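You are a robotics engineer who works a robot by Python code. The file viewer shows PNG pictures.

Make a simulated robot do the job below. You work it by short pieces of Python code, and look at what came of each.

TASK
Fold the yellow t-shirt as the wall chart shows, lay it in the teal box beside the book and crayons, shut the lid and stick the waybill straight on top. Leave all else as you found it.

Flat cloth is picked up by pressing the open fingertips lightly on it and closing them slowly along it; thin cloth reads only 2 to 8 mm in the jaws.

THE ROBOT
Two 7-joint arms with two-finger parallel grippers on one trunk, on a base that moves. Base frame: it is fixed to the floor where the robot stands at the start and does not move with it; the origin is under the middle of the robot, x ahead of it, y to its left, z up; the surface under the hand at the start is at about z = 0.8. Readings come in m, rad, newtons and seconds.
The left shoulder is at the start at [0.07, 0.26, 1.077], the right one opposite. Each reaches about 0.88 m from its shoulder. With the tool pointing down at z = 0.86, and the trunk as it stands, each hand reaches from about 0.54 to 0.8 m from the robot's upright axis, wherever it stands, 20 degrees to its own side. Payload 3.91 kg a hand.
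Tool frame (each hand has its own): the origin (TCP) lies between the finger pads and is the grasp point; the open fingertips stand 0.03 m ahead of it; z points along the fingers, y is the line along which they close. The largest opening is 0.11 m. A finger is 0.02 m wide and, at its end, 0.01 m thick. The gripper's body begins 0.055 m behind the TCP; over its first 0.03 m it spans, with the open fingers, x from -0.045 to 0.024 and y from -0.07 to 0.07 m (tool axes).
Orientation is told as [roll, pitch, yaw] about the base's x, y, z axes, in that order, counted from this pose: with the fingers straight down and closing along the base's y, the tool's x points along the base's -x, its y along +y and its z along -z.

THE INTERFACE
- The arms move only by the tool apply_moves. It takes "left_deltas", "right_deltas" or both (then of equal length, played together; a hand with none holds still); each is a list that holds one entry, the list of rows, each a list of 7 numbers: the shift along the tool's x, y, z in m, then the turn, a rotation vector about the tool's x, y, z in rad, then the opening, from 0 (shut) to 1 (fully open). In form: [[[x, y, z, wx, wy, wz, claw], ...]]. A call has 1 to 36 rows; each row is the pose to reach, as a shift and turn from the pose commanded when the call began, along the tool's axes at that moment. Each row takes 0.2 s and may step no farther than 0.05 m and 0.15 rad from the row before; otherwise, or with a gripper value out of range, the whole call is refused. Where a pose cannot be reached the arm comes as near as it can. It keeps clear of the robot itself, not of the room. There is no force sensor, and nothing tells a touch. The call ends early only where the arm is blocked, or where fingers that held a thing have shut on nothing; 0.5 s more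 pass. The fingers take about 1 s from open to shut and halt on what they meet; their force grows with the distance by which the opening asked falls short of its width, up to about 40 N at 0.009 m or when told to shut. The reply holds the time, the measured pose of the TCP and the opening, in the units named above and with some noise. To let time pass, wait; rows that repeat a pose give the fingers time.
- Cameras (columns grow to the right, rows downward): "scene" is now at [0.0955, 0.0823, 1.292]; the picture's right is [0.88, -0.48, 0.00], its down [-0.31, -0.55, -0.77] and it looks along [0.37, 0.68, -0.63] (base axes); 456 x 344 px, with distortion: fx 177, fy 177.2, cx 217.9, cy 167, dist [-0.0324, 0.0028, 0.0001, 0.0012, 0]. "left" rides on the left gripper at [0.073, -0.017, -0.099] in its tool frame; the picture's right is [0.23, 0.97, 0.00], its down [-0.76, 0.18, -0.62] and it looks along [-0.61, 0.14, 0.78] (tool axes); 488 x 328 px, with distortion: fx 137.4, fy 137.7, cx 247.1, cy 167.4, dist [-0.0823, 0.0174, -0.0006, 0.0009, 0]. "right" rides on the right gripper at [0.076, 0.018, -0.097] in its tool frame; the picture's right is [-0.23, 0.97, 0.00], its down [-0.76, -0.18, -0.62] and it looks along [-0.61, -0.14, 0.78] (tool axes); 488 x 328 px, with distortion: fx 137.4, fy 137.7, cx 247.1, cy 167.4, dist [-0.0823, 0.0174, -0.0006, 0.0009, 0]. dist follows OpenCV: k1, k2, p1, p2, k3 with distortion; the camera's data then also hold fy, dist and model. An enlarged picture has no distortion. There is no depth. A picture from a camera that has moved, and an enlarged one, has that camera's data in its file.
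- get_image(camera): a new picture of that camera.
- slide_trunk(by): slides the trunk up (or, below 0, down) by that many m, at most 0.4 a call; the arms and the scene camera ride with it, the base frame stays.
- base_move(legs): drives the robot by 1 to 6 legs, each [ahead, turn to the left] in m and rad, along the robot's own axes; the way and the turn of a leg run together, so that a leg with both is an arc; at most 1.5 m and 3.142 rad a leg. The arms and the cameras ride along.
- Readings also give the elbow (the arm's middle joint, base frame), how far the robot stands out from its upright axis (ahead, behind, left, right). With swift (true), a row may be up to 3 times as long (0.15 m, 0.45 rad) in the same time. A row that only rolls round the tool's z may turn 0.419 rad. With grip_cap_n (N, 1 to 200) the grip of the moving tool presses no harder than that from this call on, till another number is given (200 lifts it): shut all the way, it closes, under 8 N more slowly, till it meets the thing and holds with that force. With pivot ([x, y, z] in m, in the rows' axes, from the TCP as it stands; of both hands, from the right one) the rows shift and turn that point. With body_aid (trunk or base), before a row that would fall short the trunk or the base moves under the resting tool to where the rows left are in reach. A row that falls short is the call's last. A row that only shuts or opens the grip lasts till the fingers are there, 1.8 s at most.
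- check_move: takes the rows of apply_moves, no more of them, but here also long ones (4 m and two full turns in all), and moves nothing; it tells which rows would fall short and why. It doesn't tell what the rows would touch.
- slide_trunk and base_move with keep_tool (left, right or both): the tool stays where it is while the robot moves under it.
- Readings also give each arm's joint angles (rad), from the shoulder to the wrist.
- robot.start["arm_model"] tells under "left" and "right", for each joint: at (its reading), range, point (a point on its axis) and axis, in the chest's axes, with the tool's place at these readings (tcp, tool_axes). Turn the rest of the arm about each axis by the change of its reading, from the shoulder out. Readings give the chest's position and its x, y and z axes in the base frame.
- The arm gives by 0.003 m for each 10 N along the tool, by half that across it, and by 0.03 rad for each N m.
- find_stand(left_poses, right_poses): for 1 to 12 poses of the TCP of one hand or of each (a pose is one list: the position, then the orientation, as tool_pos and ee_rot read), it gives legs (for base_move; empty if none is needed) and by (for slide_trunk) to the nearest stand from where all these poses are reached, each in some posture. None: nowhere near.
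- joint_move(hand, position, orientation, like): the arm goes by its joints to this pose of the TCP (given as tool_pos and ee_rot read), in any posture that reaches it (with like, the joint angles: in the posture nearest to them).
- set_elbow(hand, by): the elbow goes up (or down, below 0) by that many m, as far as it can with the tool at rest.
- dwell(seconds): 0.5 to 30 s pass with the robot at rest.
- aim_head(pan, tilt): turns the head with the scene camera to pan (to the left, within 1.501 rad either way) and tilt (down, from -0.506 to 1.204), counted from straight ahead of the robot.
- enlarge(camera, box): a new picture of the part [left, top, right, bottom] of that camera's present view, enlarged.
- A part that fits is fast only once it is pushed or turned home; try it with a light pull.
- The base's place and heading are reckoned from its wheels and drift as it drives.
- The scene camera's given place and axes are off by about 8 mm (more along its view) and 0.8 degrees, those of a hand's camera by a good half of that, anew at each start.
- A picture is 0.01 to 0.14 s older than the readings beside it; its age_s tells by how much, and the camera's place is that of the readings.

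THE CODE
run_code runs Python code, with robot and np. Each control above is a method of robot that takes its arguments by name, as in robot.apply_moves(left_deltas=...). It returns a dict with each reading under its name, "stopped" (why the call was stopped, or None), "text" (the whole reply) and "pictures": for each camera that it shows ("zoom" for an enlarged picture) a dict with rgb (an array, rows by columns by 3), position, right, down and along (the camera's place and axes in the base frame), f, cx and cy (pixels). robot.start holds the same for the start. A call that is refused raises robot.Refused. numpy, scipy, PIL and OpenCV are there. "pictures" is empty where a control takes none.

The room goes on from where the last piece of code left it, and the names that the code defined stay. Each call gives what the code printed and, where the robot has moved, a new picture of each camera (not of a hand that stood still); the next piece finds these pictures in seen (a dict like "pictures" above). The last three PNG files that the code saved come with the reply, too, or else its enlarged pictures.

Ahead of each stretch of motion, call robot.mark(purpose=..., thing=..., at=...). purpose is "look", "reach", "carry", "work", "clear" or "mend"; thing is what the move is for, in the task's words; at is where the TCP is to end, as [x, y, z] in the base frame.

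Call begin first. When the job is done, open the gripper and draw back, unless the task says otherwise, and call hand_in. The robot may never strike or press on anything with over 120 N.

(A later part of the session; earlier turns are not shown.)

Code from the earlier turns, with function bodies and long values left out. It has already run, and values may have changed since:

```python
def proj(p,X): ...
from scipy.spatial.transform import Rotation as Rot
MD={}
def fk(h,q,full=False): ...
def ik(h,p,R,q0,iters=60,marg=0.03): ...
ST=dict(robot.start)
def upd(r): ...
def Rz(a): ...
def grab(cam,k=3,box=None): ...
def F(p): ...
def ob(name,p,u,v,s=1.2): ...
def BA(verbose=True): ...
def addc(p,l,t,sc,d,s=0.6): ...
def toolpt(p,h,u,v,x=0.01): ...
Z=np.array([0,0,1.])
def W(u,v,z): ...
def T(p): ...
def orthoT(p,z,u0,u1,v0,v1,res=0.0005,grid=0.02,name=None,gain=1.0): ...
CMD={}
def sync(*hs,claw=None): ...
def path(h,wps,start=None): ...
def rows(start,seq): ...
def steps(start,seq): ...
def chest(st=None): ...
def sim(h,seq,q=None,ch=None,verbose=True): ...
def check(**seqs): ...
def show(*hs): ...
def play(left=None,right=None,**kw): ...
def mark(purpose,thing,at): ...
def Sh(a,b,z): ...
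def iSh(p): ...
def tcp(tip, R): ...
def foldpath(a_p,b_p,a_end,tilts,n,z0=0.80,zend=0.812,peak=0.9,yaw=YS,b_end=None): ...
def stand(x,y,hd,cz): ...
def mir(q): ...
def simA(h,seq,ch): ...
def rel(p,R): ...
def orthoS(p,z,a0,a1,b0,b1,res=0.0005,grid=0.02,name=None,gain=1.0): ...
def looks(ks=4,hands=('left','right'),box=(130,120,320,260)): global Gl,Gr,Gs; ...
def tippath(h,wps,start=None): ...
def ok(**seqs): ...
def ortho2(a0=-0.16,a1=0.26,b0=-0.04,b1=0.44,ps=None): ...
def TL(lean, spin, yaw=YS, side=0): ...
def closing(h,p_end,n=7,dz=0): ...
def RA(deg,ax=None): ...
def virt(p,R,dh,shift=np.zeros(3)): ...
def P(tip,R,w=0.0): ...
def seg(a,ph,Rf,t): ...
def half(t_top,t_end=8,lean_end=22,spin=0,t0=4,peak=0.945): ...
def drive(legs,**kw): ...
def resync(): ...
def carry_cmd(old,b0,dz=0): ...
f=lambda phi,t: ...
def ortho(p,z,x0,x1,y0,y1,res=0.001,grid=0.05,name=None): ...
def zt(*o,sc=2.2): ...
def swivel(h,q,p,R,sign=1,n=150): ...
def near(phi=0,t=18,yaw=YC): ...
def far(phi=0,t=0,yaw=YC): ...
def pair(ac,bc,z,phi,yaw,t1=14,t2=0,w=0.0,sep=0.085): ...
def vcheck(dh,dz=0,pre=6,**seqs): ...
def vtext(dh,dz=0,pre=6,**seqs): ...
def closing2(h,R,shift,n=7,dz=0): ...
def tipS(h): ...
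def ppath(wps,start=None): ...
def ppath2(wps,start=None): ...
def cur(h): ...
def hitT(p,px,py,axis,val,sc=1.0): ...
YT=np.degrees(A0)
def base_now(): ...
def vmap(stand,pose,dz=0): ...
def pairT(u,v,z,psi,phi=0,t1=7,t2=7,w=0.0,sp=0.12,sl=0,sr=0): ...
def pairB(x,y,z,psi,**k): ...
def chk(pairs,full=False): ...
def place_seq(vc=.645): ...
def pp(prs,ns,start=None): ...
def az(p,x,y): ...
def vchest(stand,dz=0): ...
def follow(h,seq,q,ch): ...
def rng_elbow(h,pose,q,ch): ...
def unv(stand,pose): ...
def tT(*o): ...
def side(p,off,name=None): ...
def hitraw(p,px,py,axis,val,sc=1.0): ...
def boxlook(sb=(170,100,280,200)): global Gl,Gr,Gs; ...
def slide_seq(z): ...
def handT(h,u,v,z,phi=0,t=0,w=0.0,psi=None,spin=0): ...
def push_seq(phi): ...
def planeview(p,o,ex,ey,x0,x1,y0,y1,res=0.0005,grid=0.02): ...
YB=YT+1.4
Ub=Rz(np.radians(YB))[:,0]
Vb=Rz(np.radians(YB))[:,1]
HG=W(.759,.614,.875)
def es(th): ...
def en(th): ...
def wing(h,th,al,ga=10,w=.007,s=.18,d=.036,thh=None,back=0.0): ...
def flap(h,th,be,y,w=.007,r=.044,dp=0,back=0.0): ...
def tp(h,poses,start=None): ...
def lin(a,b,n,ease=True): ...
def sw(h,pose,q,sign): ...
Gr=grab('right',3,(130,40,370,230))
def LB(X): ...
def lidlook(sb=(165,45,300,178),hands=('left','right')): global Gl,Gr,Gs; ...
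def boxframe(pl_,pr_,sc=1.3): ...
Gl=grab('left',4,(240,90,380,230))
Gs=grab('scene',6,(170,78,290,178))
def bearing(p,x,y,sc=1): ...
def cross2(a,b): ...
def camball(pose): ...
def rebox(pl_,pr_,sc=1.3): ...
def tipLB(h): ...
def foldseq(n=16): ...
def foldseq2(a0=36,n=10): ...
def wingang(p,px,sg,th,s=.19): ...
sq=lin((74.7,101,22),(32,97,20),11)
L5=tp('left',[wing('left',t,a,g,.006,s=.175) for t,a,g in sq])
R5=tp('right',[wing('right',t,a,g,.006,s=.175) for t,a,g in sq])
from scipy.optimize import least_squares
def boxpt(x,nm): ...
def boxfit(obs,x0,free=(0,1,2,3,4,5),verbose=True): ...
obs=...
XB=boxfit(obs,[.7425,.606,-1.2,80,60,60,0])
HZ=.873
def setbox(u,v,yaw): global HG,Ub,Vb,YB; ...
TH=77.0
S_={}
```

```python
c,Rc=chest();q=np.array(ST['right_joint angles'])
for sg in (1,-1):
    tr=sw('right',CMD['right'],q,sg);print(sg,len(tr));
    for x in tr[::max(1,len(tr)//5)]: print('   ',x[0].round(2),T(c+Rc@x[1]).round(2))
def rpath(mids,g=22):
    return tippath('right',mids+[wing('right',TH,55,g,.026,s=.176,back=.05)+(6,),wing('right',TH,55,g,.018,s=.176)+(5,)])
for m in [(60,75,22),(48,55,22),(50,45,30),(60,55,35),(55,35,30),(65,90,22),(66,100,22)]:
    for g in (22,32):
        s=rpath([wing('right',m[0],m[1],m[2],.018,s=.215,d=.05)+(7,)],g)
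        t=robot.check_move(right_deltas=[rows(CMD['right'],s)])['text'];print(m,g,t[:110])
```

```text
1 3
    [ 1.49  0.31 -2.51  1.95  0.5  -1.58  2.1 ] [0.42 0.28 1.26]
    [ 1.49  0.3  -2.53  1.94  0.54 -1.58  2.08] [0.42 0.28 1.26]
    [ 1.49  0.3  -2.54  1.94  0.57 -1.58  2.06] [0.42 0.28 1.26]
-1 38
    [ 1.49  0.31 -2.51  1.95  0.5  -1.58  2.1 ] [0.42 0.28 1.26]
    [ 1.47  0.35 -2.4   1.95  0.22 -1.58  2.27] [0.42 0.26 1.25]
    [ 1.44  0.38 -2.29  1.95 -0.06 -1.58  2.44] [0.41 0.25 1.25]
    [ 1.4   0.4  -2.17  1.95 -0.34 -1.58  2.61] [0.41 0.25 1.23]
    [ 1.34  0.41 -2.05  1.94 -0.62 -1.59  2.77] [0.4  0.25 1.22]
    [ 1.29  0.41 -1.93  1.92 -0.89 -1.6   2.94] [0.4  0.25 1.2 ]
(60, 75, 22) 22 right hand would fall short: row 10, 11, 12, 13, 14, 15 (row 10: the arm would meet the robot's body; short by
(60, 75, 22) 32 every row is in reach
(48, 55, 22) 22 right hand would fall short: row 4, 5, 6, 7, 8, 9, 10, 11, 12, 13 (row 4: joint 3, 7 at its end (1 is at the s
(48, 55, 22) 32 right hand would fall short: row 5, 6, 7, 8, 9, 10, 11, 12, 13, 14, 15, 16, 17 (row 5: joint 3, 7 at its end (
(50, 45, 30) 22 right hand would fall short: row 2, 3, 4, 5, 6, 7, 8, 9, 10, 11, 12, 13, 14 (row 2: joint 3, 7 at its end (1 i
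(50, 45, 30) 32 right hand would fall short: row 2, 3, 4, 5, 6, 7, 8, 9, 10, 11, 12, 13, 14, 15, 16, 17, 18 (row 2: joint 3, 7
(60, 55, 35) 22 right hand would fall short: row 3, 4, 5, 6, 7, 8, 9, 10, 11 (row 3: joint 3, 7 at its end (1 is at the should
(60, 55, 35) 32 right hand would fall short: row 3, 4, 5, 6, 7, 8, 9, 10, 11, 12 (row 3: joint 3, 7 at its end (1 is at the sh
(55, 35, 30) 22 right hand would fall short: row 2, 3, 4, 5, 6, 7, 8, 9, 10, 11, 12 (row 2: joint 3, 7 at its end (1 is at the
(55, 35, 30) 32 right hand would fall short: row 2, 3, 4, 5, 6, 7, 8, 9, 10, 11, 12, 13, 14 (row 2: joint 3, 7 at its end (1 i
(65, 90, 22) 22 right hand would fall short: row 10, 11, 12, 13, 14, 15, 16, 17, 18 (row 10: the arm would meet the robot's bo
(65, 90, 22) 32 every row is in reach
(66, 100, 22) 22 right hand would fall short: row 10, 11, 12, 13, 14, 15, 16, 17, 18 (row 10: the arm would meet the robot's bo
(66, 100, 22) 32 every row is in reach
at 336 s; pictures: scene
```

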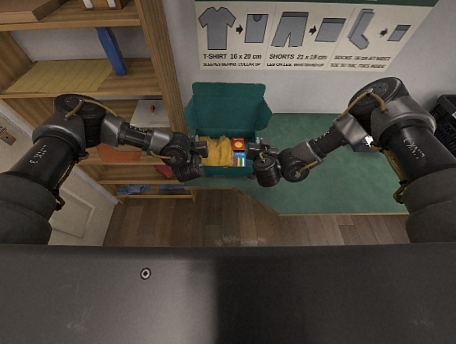

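```python
GA={'left':26,'right':32};AL={'left':56.5,'right':55}
def regrip(h): return tippath(h,[wing(h,62,80,22,.018,s=.215,d=.05)+(6,),wing(h,TH,AL[h],GA[h],.026,s=.177,back=.05)+(6,),wing(h,TH,AL[h],GA[h],.018,s=.177)+(5,)])
def refold(h,n=7): return tp(h,[wing(h,t,a,GA[h],.0008,s=.177) for t,a in lin((TH,AL[h]),(TH-3,97),n)])
def lower(h,n=11,end=32): return tp(h,[wing(h,t,a,GA[h],.0008,s=.177) for t,a in lin((TH-3,97),(end,94),n)])
S_={h:regrip(h) for h in GA}
print({h:steps(CMD[h],S_[h]+refold(h)+lower(h)) for h in GA})
print(ok(**{h:S_[h]+refold(h)+lower(h) for h in GA}))
print(camball(S_['left'][-1]),camball(lower('left')[-1]),camball(lower('right')[-1]))
```

```text
{'left': (np.float64(0.018161454424462077), 0.13101290170402677), 'right': (np.float64(0.018092261372519323), 0.13583922224951586)}
right hand would fall short: row 30, 35 (row 30: joint 3, 5 at its end (1 is at the shoulder); short by 0.014 m and 0.07 rad; another posture of the arm reaches the last pose; with body_aid the robot looks for a place from which the rows are in reach)
False
[0.531 0.826 1.1  ] [0.423 0.715 0.868] [0.425 0.467 0.85 ]
at 336 s; pictures: scene
```

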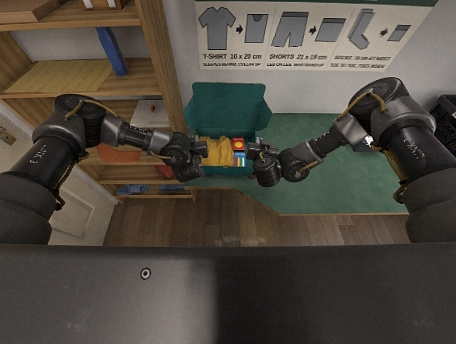

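```python
def ikp(h,pose,q0,ch,qpref=None,it=25):
    "IK that also drifts along the self-motion toward qpref"
    c,Rc=ch;p,R=Rc.T@(pose[0]-c),Rc.T@pose[1];q,k=ik(h,p,R,q0)
    if qpref is None or not k: return q,k
    for i in range(it):
        pp_,RR,P_,A_=fk(h,q,True);nv=np.linalg.svd(np.vstack([np.cross(A_,pp_-P_).T,A_.T]))[2][-1]
        g=np.clip(nv@(qpref-q),-.1,.1)
        q2,k2=ik(h,p,R,np.clip(q+g*nv,MD[h]['rng'][:,0]+.03,MD[h]['rng'][:,1]-.03))
        if not k2 or abs(g)<.005: break
        q=q2
    return q,True
def jlin(h,q0,q1,ch,n=12):
    c,Rc=ch;out=[]
    for t in np.linspace(0,1,n):
        p,R,P_,A_=fk(h,q0+(q1-q0)*t,True);p=c+Rc@p;R=Rc@R
        out.append((T(p+.03*R[:,2]),T(p+R@[.085,0,-.114]),T(c+Rc@P_[3]),T(c+Rc@P_[4])))
    return out
qA=np.array([.6,.1,-.3,1.6,.2,-1.1,-.3])
for dz in (0,.10):
    ch=vchest(base_now(),dz)
    for h in GA:
        g=26;keys=[wing(h,TH,55,g,s=.177,back=.05),wing(h,TH,55,g,s=.177),wing(h,74,97,g,s=.177),wing(h,55,96,g,s=.177),wing(h,32,94,g,s=.177),flap(h,32,0,-.05 if h=='right' else .05),flap(h,32,52,-.05 if h=='right' else .05)]
        q=qA.copy()
        for kp in tp(h,keys):
            q,k=ikp(h,kp,q,ch,qA);print(dz,h,k,q.round(2))
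```

```text
0 left True [ 0.68 -0.17 -0.11  1.74  0.45 -1.84 -0.91]
0 left False [ 0.81 -0.17 -0.28  1.42  1.44 -1.74 -1.71]
0 left True [ 0.72  0.07 -0.73  1.66  0.5  -1.63  0.31]
0 left True [ 0.31 -0.17 -0.56  1.84  1.01 -0.97 -0.51]
0 left True [-0.02 -0.1  -0.46  1.73  0.47 -0.23 -0.11]
0 left False [ 0.26 -0.17 -0.92  2.    1.44 -0.93 -2.35]
0 left True [ 0.11 -0.02 -1.02  1.45  1.    0.31 -1.48]
0 right True [ 0.65 -0.16  0.08  1.84  0.22 -1.89 -0.81]
0 right True [ 0.64 -0.17  0.05  1.69  0.37 -1.73 -0.94]
0 right True [ 0.68  0.18 -0.67  1.77  0.45 -1.68  0.37]
0 right True [ 1.04  0.44 -1.83  1.89  1.44 -1.46  0.5 ]
0 right False [ 1.16  0.26 -2.54  1.53  1.44 -1.26  1.2 ]
0 right True [ 0.77  0.35 -1.2   2.16 -0.51 -1.81  0.18]
0 right False [ 1.27 -0.11 -2.54  1.48 -0.46 -1.98  1.39]
0.1 left False [ 0.66 -0.17  0.31  1.48 -1.44 -1.49  0.54]
0.1 left True [ 0.57 -0.17  0.15  1.43 -0.64 -1.38 -0.11]
0.1 left True [ 0.54 -0.04 -0.64  1.49  0.71 -1.32  0.01]
0.1 left True [ 0.17 -0.16 -0.44  1.64  0.61 -0.72 -0.19]
0.1 left True [-0.   -0.13 -0.39  1.37  0.39  0.08  0.01]
0.1 left True [ 0.16 -0.11 -0.93  1.8   1.19 -0.83 -1.99]
0.1 left False [ 0.17 -0.17 -1.02  0.81  1.21  0.54 -1.03]
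0.1 right False [ 0.63 -0.17  0.47  1.56 -1.44 -1.53  0.44]
0.1 right True [ 0.54 -0.17  0.32  1.53 -0.72 -1.45 -0.15]
0.1 right True [ 0.51  0.08 -0.62  1.6   0.72 -1.38  0.06]
0.1 right True [ 0.12 -0.11 -0.36  1.73  0.62 -0.75 -0.2 ]
0.1 right True [-0.05 -0.08 -0.34  1.45  0.41  0.06  0.03]
0.1 right True [ 0.08 -0.11 -0.79  1.9   1.16 -0.8  -2.08]
0.1 right True [ 0.11 -0.1  -0.91  0.96  1.16  0.56 -1.11]
at 336 s; pictures: none, as the robot has not moved
```

```python
mark('mend','lid',CMD['right'][0])
r=upd(robot.set_elbow(hand='right',by=-0.035));print(r['text'][-200:]);show('right')
for g in (18,22,26,32):
    GA={'left':g,'right':g}
    out=[]
    for h in GA:
        s=regrip(h)+refold(h)+lower(h);t=robot.check_move(**{h+'_deltas':[rows(CMD[h],s)]})['text'];out.append(t[:120])
    print(g,out)
```

```text
0.35]
stands out: [0.62, 0.28, 0.4, 0.46]
chest position: [-0.2178, 0.5854, 1.3134]
chest axes: [[0.9401, 0.3408, -0.0002], [-0.3408, 0.9401, 0.0], [0.0002, 0.0001, 1.0]]
head pan, tilt: [0.0, 1.002]
right uvz [0.5583 0.4804 0.9769] err [0.3 0.9 0.2] rot [ 15.8 -67.2  -2.5] open 0.0055 q [1.37, 0.412, -2.105, 1.948, -0.469, -1.58, 2.677]
t 337.3 chest [-0.2178, 0.5854, 1.3134] base [-0.2173, 0.5845, 0.35]
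18 ["left hand would fall short: row 9, 10, 11, 12, 13, 14, 15, 16 (row 9: the arm would meet the robot's body; short by 0.01", "right hand would fall short: row 8, 9, 10, 11, 12, 13, 14, 15, 16, 17, 18, 19, 20 (row 8: the arm would meet the robot's"]
22 ["left hand would fall short: row 9, 10, 11, 12 (row 9: the arm would meet the robot's body; short by 0.015 m and 0.105 ra", "right hand would fall short: row 9, 10, 11, 12, 13, 14, 15, 16, 17, 18 (row 9: the arm would meet the robot's body; shor"]
26 ['every row is in reach', "right hand would fall short: row 9, 10, 11, 12, 13, 14, 15 (row 9: the arm would meet the robot's body; short by 0.008 m"]
32 ["left hand would fall short: row 17, 18, 19, 20 (row 17: the arm would meet the robot's body; short by 0.012 m and 0.0 ra", 'right hand would fall short: row 30, 35 (row 30: joint 3, 5 at its end (1 is at the shoulder); short by 0.014 m and 0.07']
at 337 s; pictures: scene
```

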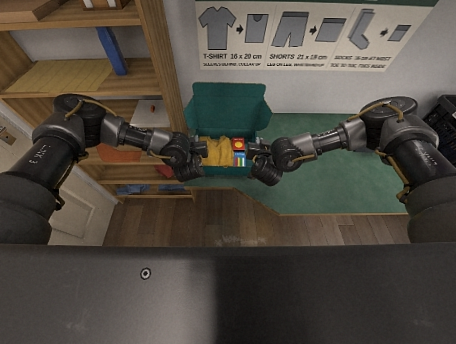

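```python
def cprop(th,psi=50,w=.075,s=.17,ins=.018,pitch=0,back=0.0,cam=1):
    "right hand from the side: upper finger on the lid, lower finger under the wing's edge; pitch turns about the upper fingertip"
    zin=np.sin(np.radians(psi))*Vb-np.cos(np.radians(psi))*es(th)      # along the fingers, in the lid's plane
    n=en(th);z=np.cos(np.radians(pitch))*zin+np.sin(np.radians(pitch))*n;dn=np.cos(np.radians(pitch))*n-np.sin(np.radians(pitch))*zin
    up=HG+s*es(th)-(.138-ins)*Vb-.0025*n
    x=np.cross(dn,z)*cam
    return (up+dn*w/2-back*z,np.c_[x,np.cross(z,x),z],w)
def seqB(h,g,end=32):
    GA[h]=g
    return [x for i,x in enumerate(regrip(h)+refold(h)+lower(h,end=end)) if i%2==0 or i==34]
b=base_now()
for back in (.06,.10,.14):
  for dz in (0,-.06,.06):
    st=(b[0]-back,b[1]-.0025,b[2]);out=[]
    for h in('left','right'):
        for g in (18,25):
            GA[h]=g
            p0=unv(st,CMD[h]);p0=(p0[0]+[0,0,dz],p0[1],p0[2])
            s=tippath(h,[wing(h,62,85,22,.018,s=.215,d=.05)+(6,),wing(h,TH,AL[h],g,.026,s=.177,back=.05)+(6,),wing(h,TH,AL[h],g,.018,s=.177)+(5,)],start=p0)+refold(h)+lower(h)
            t=robot.check_move(**{h+'_deltas':[rows(CMD[h],[vmap(st,x,dz) for x in s])]})['text'];out.append('ok' if 'every' in t else t[t.find('row'):][:12]+t[t.find('('):][:42])
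    print(back,dz,out)
```

```text
0.06 0 ['ok', 'ok', 'ok', 'ok']
0.06 -0.06 ["row 9, 10, 1(row 9: the arm would meet the robot's bod", 'ok', "row 9, 10, 1(row 9: the arm would meet the robot's bod", "row 9, 10, 1(row 9: the arm would meet the robot's bod"]
0.06 0.06 ['ok', 'ok', 'ok', 'ok']
0.1 0 ['ok', 'ok', 'ok', 'ok']
0.1 -0.06 ['ok', 'ok', 'ok', 'ok']
0.1 0.06 ['ok', 'ok', 'ok', 'ok']
0.14 0 ['ok', 'ok', 'ok', 'ok']
0.14 -0.06 ['ok', 'ok', 'ok', 'ok']
0.14 0.06 ['row 17 (row (row 17: joint 3 at its end (1 is at the s', 'ok', 'ok', 'ok']
at 337 s; pictures: scene
```

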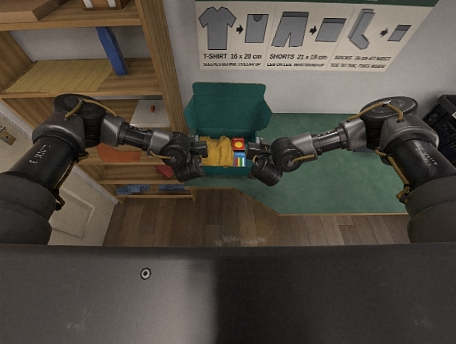

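```python
def cprop(th,psi=50,w=.070,s=.15,ins=.018,pitch=0,back=0.0,w0=None):
    "right hand from the side: upper finger on the lid, lower finger under the wing's edge; pitch turns about the upper fingertip"
    zin=np.sin(np.radians(psi))*Vb-np.cos(np.radians(psi))*es(th)
    n=en(th);z=np.cos(np.radians(pitch))*zin+np.sin(np.radians(pitch))*n;dn=np.cos(np.radians(pitch))*n-np.sin(np.radians(pitch))*zin
    up=HG+s*es(th)-(.138-ins)*Vb-.003*n
    x=np.cross(dn,z);x=x*np.sign(-x@Vb)
    return (up+dn*(w0 or w)/2-back*z,np.c_[x,np.cross(z,x),z],w)
def fpush(th,be,pitch,r=.05,y=.055,w=.06,off=0.0):
    f=es(th-be);m=es(th-be+90);z=-es(pitch);x=es(pitch-90)
    tip=HG+.221*es(th)+r*f+(.0015+.0085*abs(z@f)+off)*m+y*Vb
    return (tip,np.c_[x,np.cross(z,x),z],w)
for back in (.08,.11):
  for dz in (0,-.06):
    st=(b[0]-back,b[1]-.0025,b[2]);g=22
    for h in('left','right'):
        k=[wing(h,62,85,22,s=.215,d=.05),wing(h,TH,55,g,back=.05),wing(h,TH,55,g),wing(h,74,97,g),wing(h,60,96,g),wing(h,45,95,g),wing(h,32,94,g),wing(h,32,94,g,back=.06)]
        if h=='right': k+=[cprop(32,back=.06),cprop(32),cprop(26,pitch=25),cprop(20,pitch=45),cprop(0,pitch=45)]
        else: k+=[fpush(32,0,50,off=.04,y=.12),fpush(32,0,60),fpush(32,50,48),fpush(32,105,35),fpush(17,105,30)]
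        t=robot.check_move(**{h+'_deltas':[rows(CMD[h],[vmap(st,x,dz) for x in tp(h,k)])]})['text'];print(back,dz,h,t[:150])
```

```text
0.08 0 left left hand would fall short: row 9 (row 9: the arm would meet the robot's body; short by 0.009 m and 0.052 rad; another posture of the arm reaches the 
0.08 0 right right hand would fall short: row 9, 10, 11, 12, 13 (row 9: joint 3, 7 at its end (1 is at the shoulder); short by 0.084 m and 1.606 rad; another postu
0.08 -0.06 left every row is in reach
0.08 -0.06 right right hand would fall short: row 2 (row 2: the arm would meet the robot's body; short by 0.038 m and 0.262 rad; another posture of the arm reaches the
0.11 0 left every row is in reach
0.11 0 right right hand would fall short: row 8 (row 8: joint 3, 5 at its end (1 is at the shoulder); short by 0.027 m and 0.0 rad; another posture of the arm reac
0.11 -0.06 left every row is in reach
0.11 -0.06 right right hand would fall short: row 9, 10, 11, 12, 13 (row 9: joint 3, 7 at its end (1 is at the shoulder); short by 0.081 m and 1.553 rad; another postu
at 337 s; pictures: scene
```

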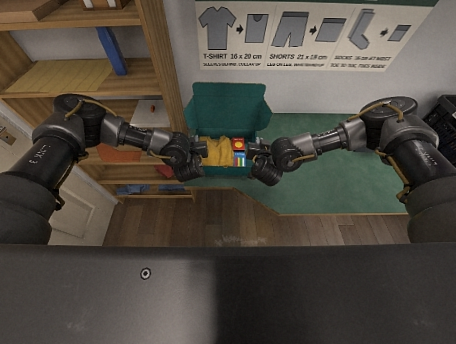

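```python
mark('mend','lid',wing('left',TH,56,22,s=.177)[0])
r=drive([(-.11,0)]);sync();H0=np.degrees(ST['robot x, y, heading'][2]);print(base_now())
GA={'left':22,'right':22}
S_={h:tippath(h,[wing(h,60,88,22,.018,s=.225,d=.058)+(7,),wing(h,TH,AL[h],22,.028,s=.177,back=.052)+(6,)]) for h in GA}
print({h:steps(CMD[h],S_[h]) for h in GA})
if ok(**S_):
    play(**S_);lidlook((170,45,290,170));print(T(ST['left_elbow']),T(ST['right_elbow']))
```

```text
[-0.1302  0.6214  1.4535]
{'left': (np.float64(0.020613911993347795), 0.13170602279498053), 'right': (np.float64(0.020843167363711074), 0.13747548505035692)}
left uvz [0.6356 0.7806 1.1049] err [ 2.6  0.1 -2.1] rot [  8.5 -32.5 -19.9] open 0.029 q [1.62, 0.279, -1.627, 0.986, -1.0, -0.103, 1.614]
right uvz [0.6303 0.4326 1.1051] err [ 2.6  0.2 -2.1] rot [ -8.9 -32.1  56.7] open 0.029 q [1.431, 0.405, -1.141, 1.049, -1.227, -0.41, 1.414]
t 342.4 chest [-0.3206, 0.5478, 1.3134] base [-0.3215, 0.5475, 0.35]
[0.3042 0.9665 1.33  ] [0.3062 0.2483 1.276 ]
at 342 s; pictures: scene, right, left, z1.png, z2.png
```

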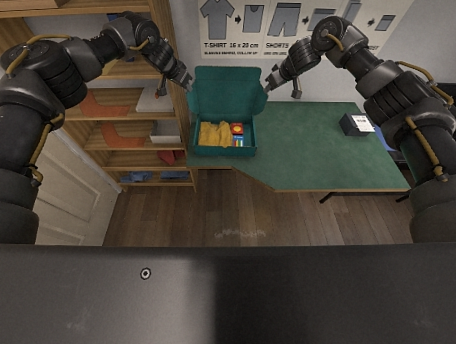

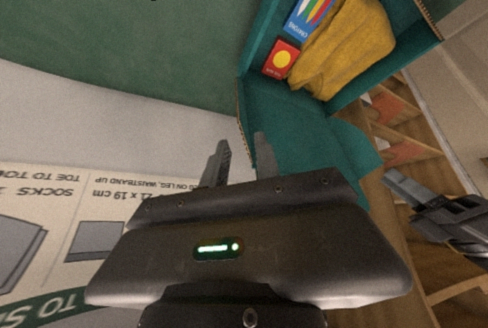

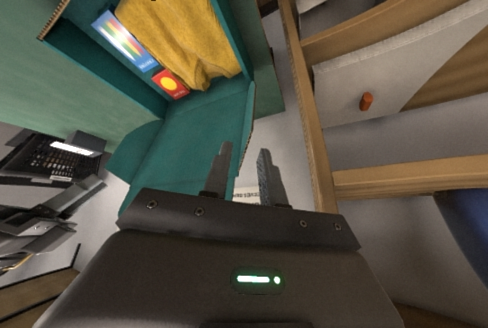

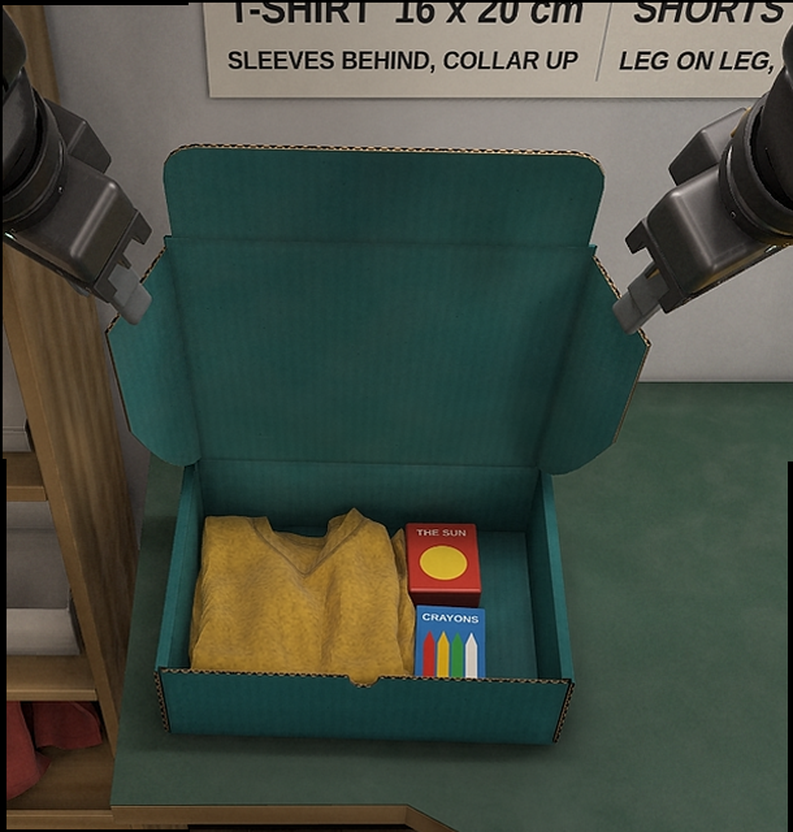

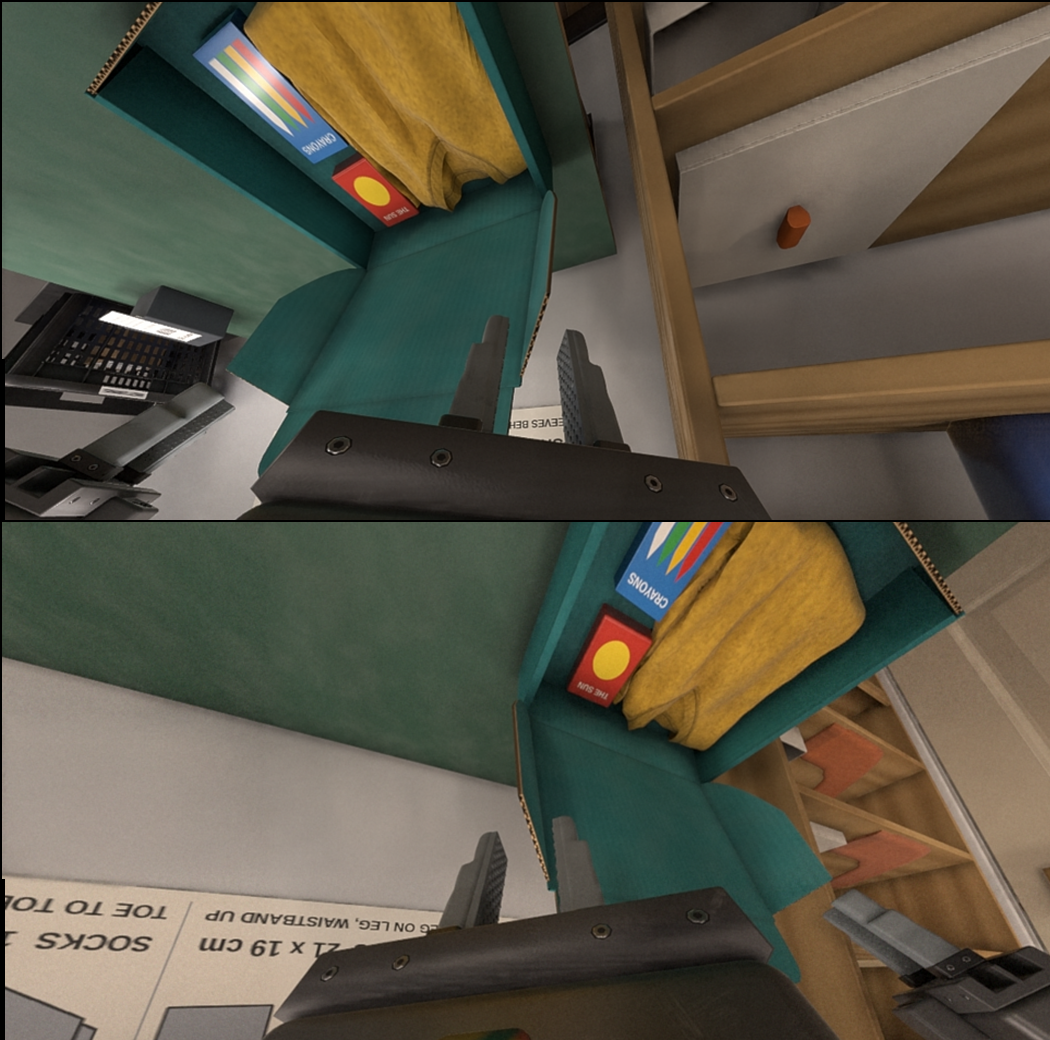

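```python
print(ST['chest axes']);sync()
def boxpt(x,nm):
    u,v,yaw,th,aL,aR,be=x;Rr=Rz(np.radians(YT+yaw));ub,vb=Rr[:,0],Rr[:,1];H=W(u,v,HZ)
    E=lambda t:-np.cos(np.radians(t))*ub+np.sin(np.radians(t))*Z;N=E(th-90)
    sg=1 if nm[-1]=='L' else -1;a=np.radians(aL if sg>0 else aR);ew=sg*np.cos(a)*vb+np.sin(a)*N;k=nm[:-1]
    return {'lid':H+.221*E(th)+sg*.138*vb,'root':H+.2135*E(th)+sg*.1365*vb+.002*ew,'corn':H+.191*E(th)+sg*.1365*vb+.0645*ew,
            'kink':H+.097*E(th)+sg*.1365*vb+.0645*ew,'hinge':H+sg*.138*vb,'front':H-.2275*ub+sg*.147*vb,'notch':H-.2275*ub-.010*Z,
            'flap':H+.221*E(th)+.066*E(th-be)+sg*.112*vb}[k]
obs=[(Gs,'cornL',107,331,1.3),(Gs,'cornR',650,344,1.3),(Gs,'lidL',165,237,1.3),(Gs,'lidR',595,246,1.3),(Gs,'frontL',157,668,1.3),(Gs,'frontR',573,681,1.3),
     (Gl,'cornL',548,295,1),(Gl,'rootL',523,375,1),(Gl,'cornR',229,372,1),(Gl,'rootR',291,403,1),(Gl,'frontR',90,93,1),(Gl,'hingeR',364,268,1),
     (Gr,'cornR',520,793-520,1),(Gr,'rootR',548,880-520,1),(Gr,'cornL',830,884-520,1),(Gr,'frontL',961,614-520,1),(Gr,'hingeL',703,783-520,1)]
XB=boxfit(obs,XB)
```

```text
[[0.9402, 0.3406, -0.0005], [-0.3406, 0.9402, 0.0], [0.0005, 0.0002, 1.0]]
fit [ 0.7409  0.6039 -1.3555 77.8353 53.1683 52.6959  0.    ] res mm [-0.9 -1.  -1.1 -1.4 -1.1 -2.1 -0.1 -2.1 -0.5 -0.5 -1.5 -0.6  1.5 -1.6
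  0.2 -1.   0.1 -4.7  1.4  0.4 -3.8 -2.5  5.9  2.5 -1.8  0.3 -2.7 -1.
 -1.5 -5.5  4.3 -2.4 -7.5  1.9]
at 342 s; pictures: none, as the robot has not moved
```

```python
setbox(XB[0]+.0005,XB[1]+.0005,-1.3);TH=77.8;AL={'left':53.5,'right':53}
S_={h:tippath(h,[wing(h,TH,AL[h],22,.016,s=.177)+(5,),wing(h,TH,AL[h],22,.0008,s=.177)+(3,)]) for h in GA}
for end in (34,32,30): print(end,ok(**{h:S_[h]+refold(h)+lower(h,end=end) for h in GA}))
if ok(**S_):
    play(**S_);lidlook((170,45,290,170))
```

```text
34 True
32 True
30 True
left uvz [0.6645 0.7704 1.0653] err [-0.3 -0.4  0.1] rot [  8.7 -31.6 -23. ] open 0.0022 q [1.562, 0.129, -1.698, 0.642, -0.916, 0.054, 1.428]
right uvz [0.6573 0.4423 1.0657] err [-0.2  1.   0.5] rot [ -8.6 -31.5  58.4] open 0.0022 q [1.415, 0.305, -1.194, 0.794, -1.1, -0.332, 1.222]
t 345.7 chest [-0.3211, 0.5475, 1.3135] base [-0.3215, 0.5475, 0.35]
at 346 s; pictures: scene, right, left, z1.png, z2.png
```

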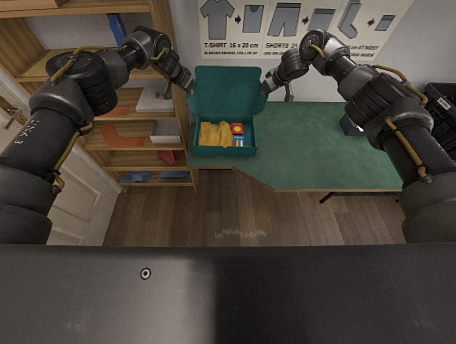

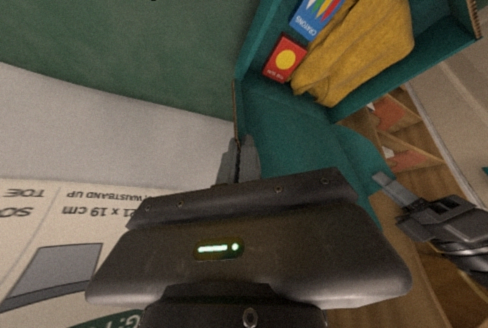

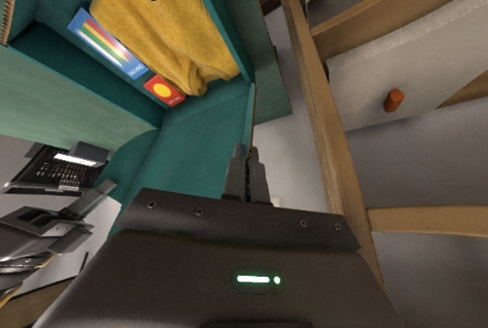

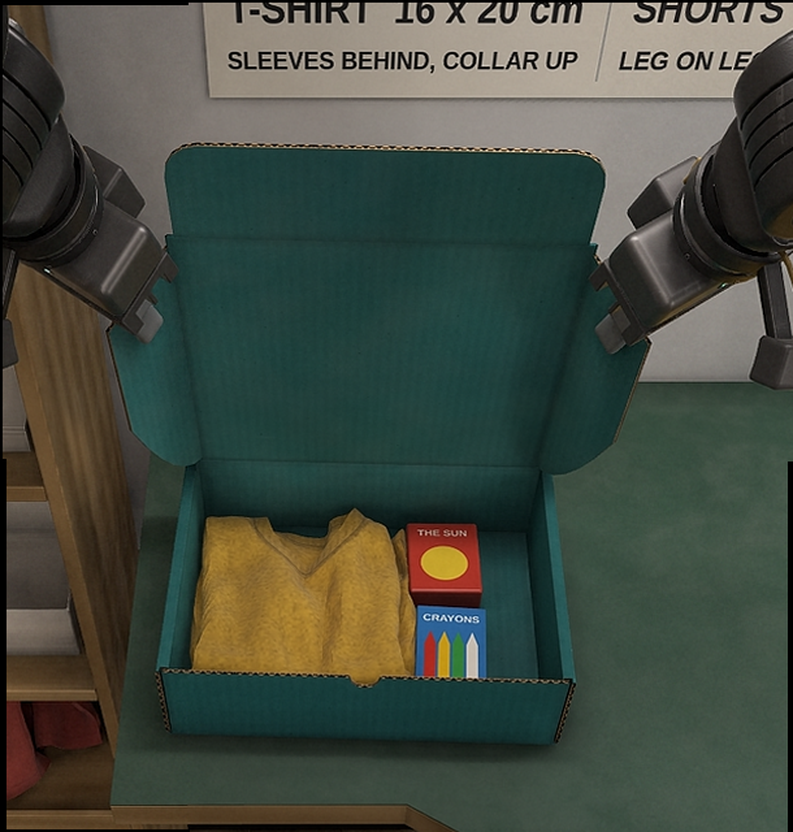

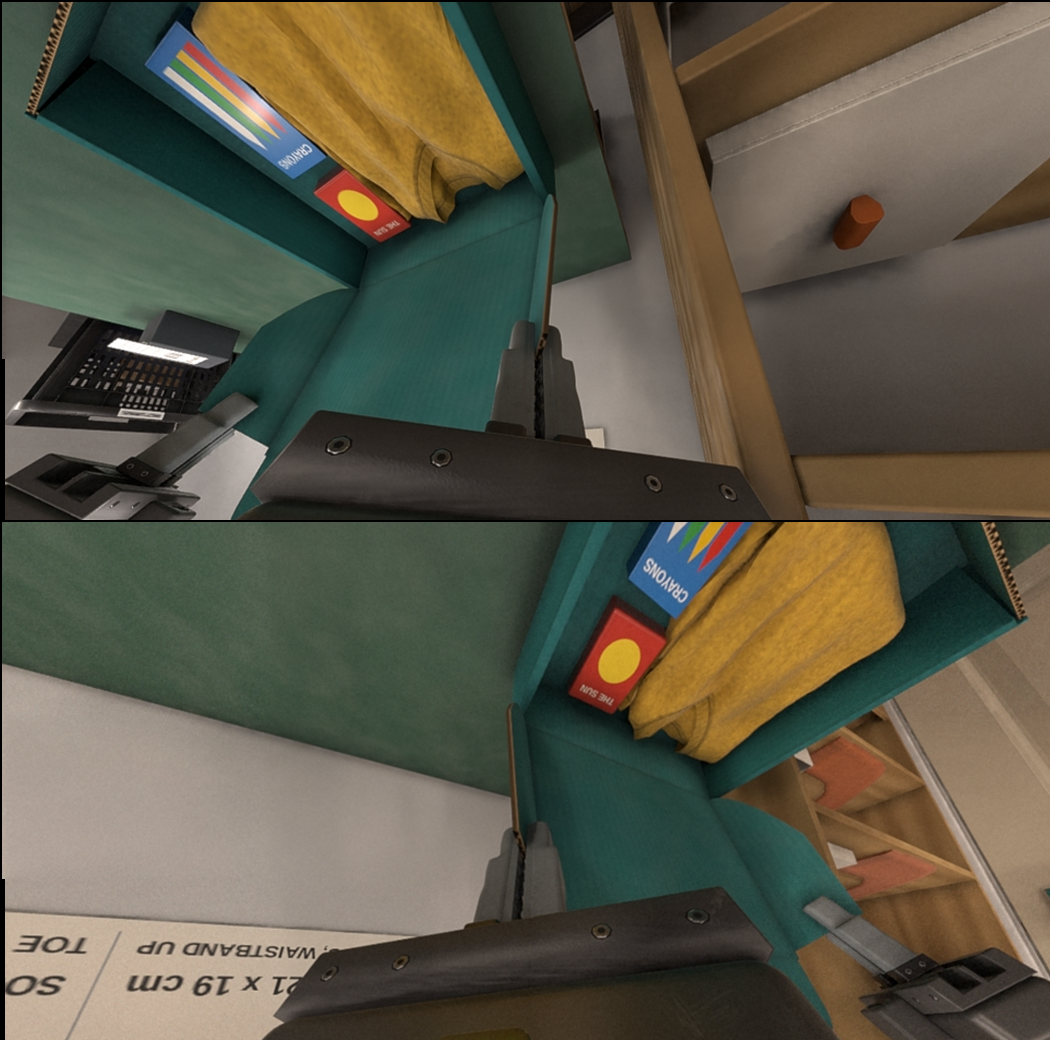

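```python
S_={h:refold(h)+lower(h,n=12,end=31) for h in GA}
if ok(**S_):
    mark('work','lid',S_['left'][-1][0])
    play(**S_);lidlook((170,70,290,185));print(T(ST['left_elbow']),T(ST['right_elbow']))
```

```text
left uvz [0.5443 0.7432 0.9394] err [-0.4  1.1  1.3] rot [-20.8 -80.4  40.1] open 0.0022 q [1.307, 0.136, -2.541, 1.36, 0.738, -1.293, 1.887]
right uvz [0.538  0.4759 0.9385] err [-0.7  0.1  0.4] rot [ 22.3 -80.   -6.7] open 0.0022 q [1.26, 0.23, -2.534, 1.403, 1.018, -1.316, 1.635]
t 349.9 chest [-0.3212, 0.5476, 1.3144] base [-0.3215, 0.5475, 0.35]
[0.2914 0.9254 1.191 ] [0.2946 0.3018 1.177 ]
at 350 s; pictures: scene, right, left, z1.png, z2.png
```

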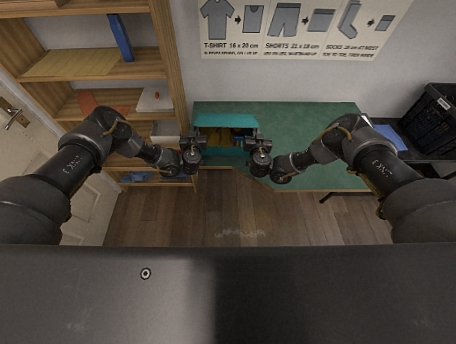

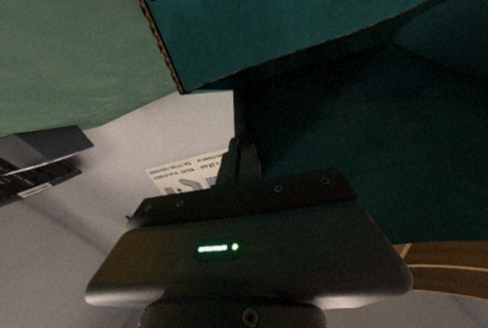

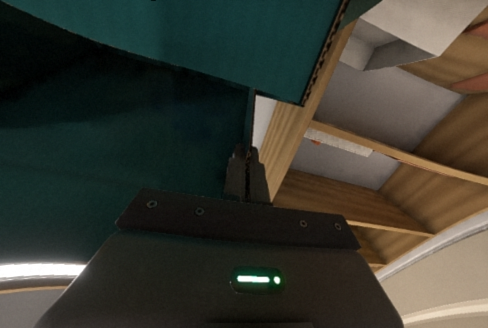

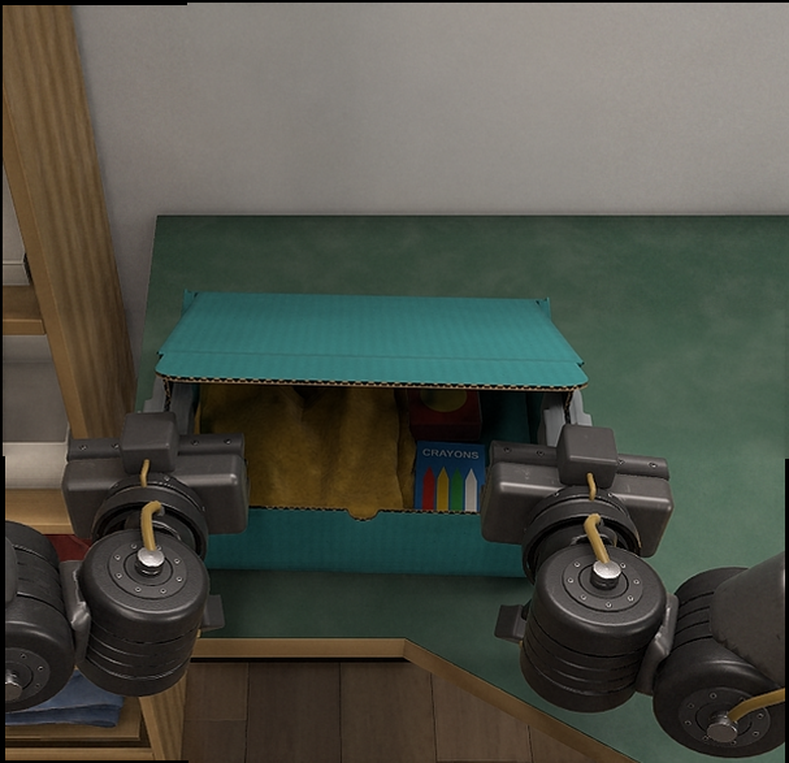

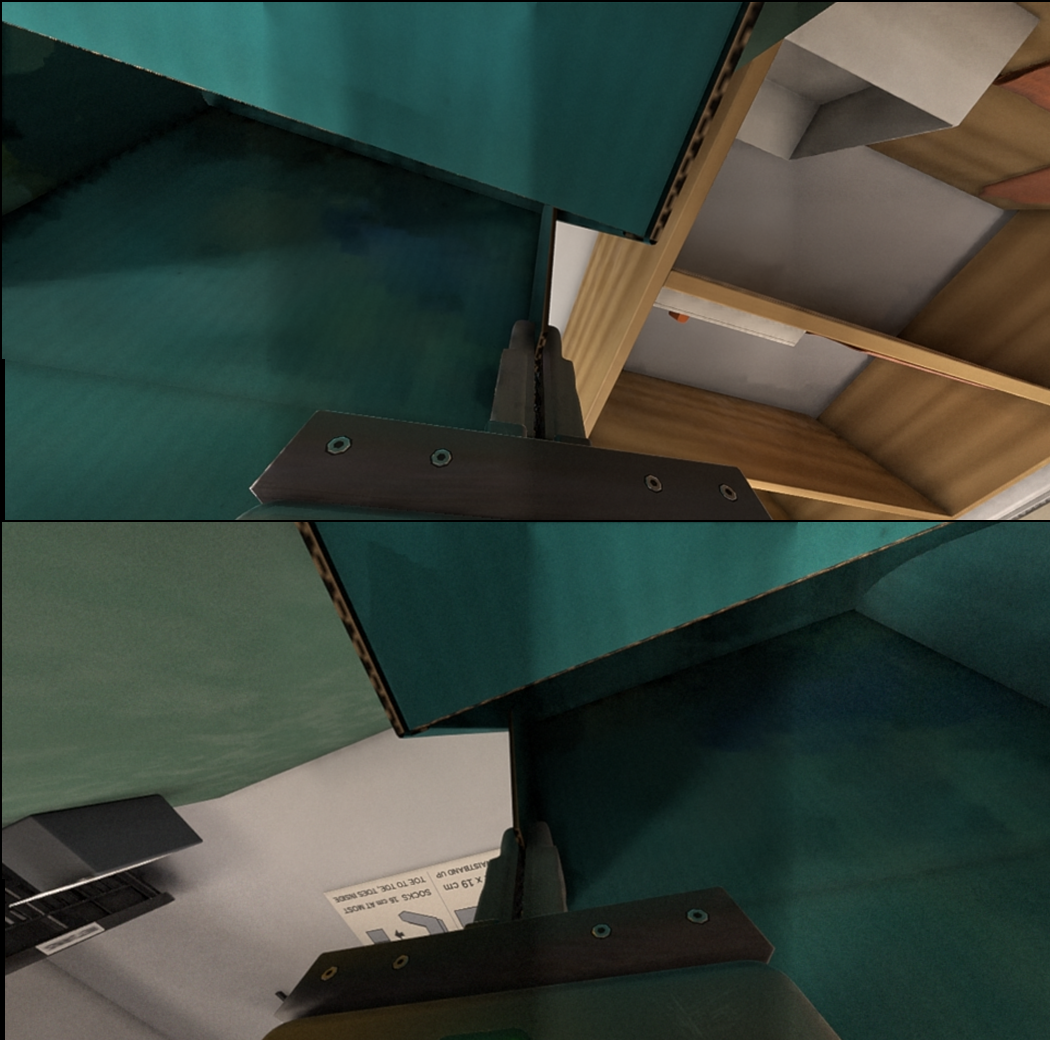

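```python
from scipy.spatial.transform import Slerp
TH=31.0
def midR(Ra,Rb,t): return Slerp([0,1],Rot.from_matrix([Ra,Rb]))(t).as_matrix()
def to_prop(psi,pitch=0,t=.5,s=.15,n=(8,8)):
    a=wing('right',TH,94,22,.014,s=.177,back=.032);e=cprop(TH,psi,.088,s=s,back=.05,w0=.068,pitch=pitch)
    m=(HG+.215*es(TH)+.045*en(TH)-.195*Vb,midR(a[1],e[1],t),.04)
    return tippath('right',[(None,None,.012,2),a+(3,),m+(n[0],),e+(n[1],)])
for psi in (30,45,60):
    for pitch in (0,12):
        s=to_prop(psi,pitch);s2=tp('right',[cprop(TH,psi,.068,pitch=pitch),cprop(26,psi,.068,pitch=25),cprop(20,psi,.068,pitch=45),cprop(10,psi,.068,pitch=45),cprop(0,psi,.068,pitch=45)])
        t=robot.check_move(right_deltas=[rows(CMD['right'],s+s2)])['text']
        o=follow('right',s+s2,np.array(ST['right_joint angles']),chest())
        print(psi,pitch,np.round(steps(CMD['right'],s),3),t[:130],all(x[0] for x in o),o[len(s)][1].round(2),o[-1][1].round(2))
```

```text
30 0 [0.015 0.137] every row is in reach False [ 1.46  0.43 -2.49  1.4   0.44 -0.41  0.57] [ 1.49  0.33 -2.54  1.36  0.07 -0.36  0.56]
30 12 [0.015 0.145] every row is in reach False [ 1.58  0.42 -2.5   1.41  0.18 -0.25  0.72] [ 1.49  0.33 -2.54  1.36  0.07 -0.36  0.56]
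45 0 [0.015 0.139] right hand would fall short: row 7 (row 7: joint 3, 5 at its end (1 is at the shoulder); short by 0.009 m and 0.07 rad; another po False [ 1.37  0.46 -2.48  1.17  0.62 -0.01  0.57] [ 1.46  0.37 -2.53  1.23  0.18 -0.06  0.32]
45 12 [0.015 0.149] every row is in reach False [ 1.49  0.46 -2.49  1.21  0.39  0.13  0.62] [ 1.46  0.37 -2.53  1.23  0.18 -0.06  0.32]
60 0 [0.015 0.144] right hand would fall short: row 6 (row 6: joint 3, 5 at its end (1 is at the shoulder); short by 0.004 m and 0.017 rad; another p False [ 1.18  0.38 -2.44  0.66  0.9   0.43  0.83] [ 1.41  0.37 -2.54  1.02  0.25  0.29  0.17]
60 12 [0.015 0.156] right hand would fall short: row 7 (row 7: joint 3, 5 at its end (1 is at the shoulder); short by 0.01 m and 0.07 rad; another pos False [ 1.31  0.4  -2.46  0.78  0.68  0.57  0.76] [ 1.41  0.37 -2.54  1.02  0.25  0.29  0.17]
at 350 s; pictures: scene
```

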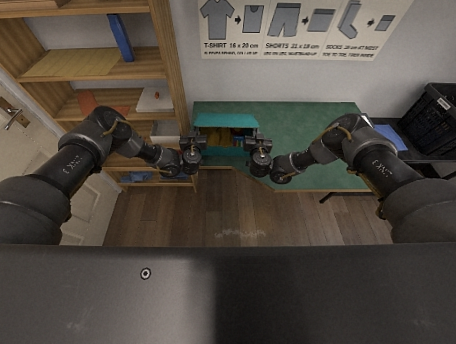

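```python
def to_prop(psi=45,dp=12,t=.5,n=(8,8)):
    a=wing('right',TH,94,22,.014,s=.177,back=.032);e=cprop(TH,psi,.088,back=.05,w0=.068)
    Rm=Rot.from_rotvec(Vb*np.radians(dp)).as_matrix()@midR(a[1],e[1],t)
    m=(HG+.212*es(TH)+.042*en(TH)-.195*Vb,Rm,.04)
    return tippath('right',[(None,None,.012,2),a+(3,),m+(n[0],),e+(n[1],)])
for dp in (6,12,18):
    s=to_prop(45,dp);s2=tp('right',[cprop(TH,45,.068),cprop(26,45,.068,pitch=25),cprop(20,45,.068,pitch=45),cprop(10,45,.068,pitch=45),cprop(0,45,.068,pitch=45)])
    print(dp,np.round(steps(CMD['right'],s),3),robot.check_move(right_deltas=[rows(CMD['right'],s+s2)])['text'][:130])
def lidco(X):
    d=X-HG;return np.array([d@es(TH),d@Vb,d@en(TH)])
def hullpts(pose):
    p,R,c=pose;w=c*.11/2
    fing=[[x,sy*(w+t),z] for x in(-.01,.01) for sy in(-1,1) for t,z in((0,.03),(.009,.03),(.015,0),(.019,-.05))]
    body=[[x,y,z] for x in(-.045,.024) for y in(-.068,0,.068) for z in(-.055,-.085)]+[[-.075,y,z] for y in(-.025,.025) for z in(-.085,-.12)]+[[.11,y,z] for y in(-.04,.04) for z in(-.09,-.135)]
    return np.array([p+R@np.array(q) for q in fing]),np.array([p+R@np.array(q) for q in body])
s=to_prop(45,12)
for i,ps in enumerate(s):
    f,b_=hullpts(ps);F_=np.array([lidco(x) for x in f]);B_=np.array([lidco(x) for x in b_]);A_=np.vstack([F_,B_])
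    near_=A_[(A_[:,0]<.295)&(A_[:,1]>-.14)]
    print(i,'min depth under flap',near_[:,2].min().round(3) if len(near_) else None,'fingers max y',F_[:,1].max().round(3),'lowest z',np.vstack([f,b_])[:,2].min().round(3))
```

```text
6 [0.015 0.137] every row is in reach
12 [0.015 0.136] every row is in reach
18 [0.015 0.14 ] every row is in reach
0 min depth under flap 0.021 fingers max y -0.109 lowest z 0.841
1 min depth under flap 0.021 fingers max y -0.106 lowest z 0.841
2 min depth under flap 0.025 fingers max y -0.106 lowest z 0.842
3 min depth under flap 0.03 fingers max y -0.105 lowest z 0.845
4 min depth under flap 0.038 fingers max y -0.104 lowest z 0.846
5 min depth under flap 0.037 fingers max y -0.107 lowest z 0.848
6 min depth under flap 0.037 fingers max y -0.116 lowest z 0.852
7 min depth under flap 0.038 fingers max y -0.128 lowest z 0.852
8 min depth under flap 0.11 fingers max y -0.14 lowest z 0.854
9 min depth under flap None fingers max y -0.15 lowest z 0.857
10 min depth under flap None fingers max y -0.159 lowest z 0.861
11 min depth under flap None fingers max y -0.166 lowest z 0.867
12 min depth under flap None fingers max y -0.169 lowest z 0.873
13 min depth under flap None fingers max y -0.168 lowest z 0.877
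14 min depth under flap None fingers max y -0.166 lowest z 0.882
15 min depth under flap None fingers max y -0.165 lowest z 0.886
16 min depth under flap None fingers max y -0.163 lowest z 0.89
17 min depth under flap None fingers max y -0.161 lowest z 0.894
18 min depth under flap None fingers max y -0.157 lowest z 0.899
19 min depth under flap None fingers max y -0.153 lowest z 0.898
20 min depth under flap None fingers max y -0.148 lowest z 0.893
at 350 s; pictures: scene
```

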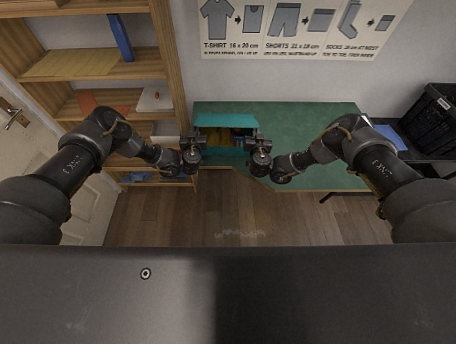

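```python
s=to_prop(45,9)
if ok(right=s):
    mark('reach','lid',s[-1][0])
    play(right=s);lidlook((170,70,290,185))
```

```text
right uvz [0.5444 0.4329 0.9538] err [-0.1  0.6  1. ] rot [-66.9 -21.4 147.8] open 0.0882 q [1.295, 0.696, -2.135, 1.4, 0.382, 0.045, 0.283]
t 355.3 chest [-0.3213, 0.5475, 1.3141] base [-0.3215, 0.5475, 0.35]
at 355 s; pictures: scene, right, z1.png, z2.png
```

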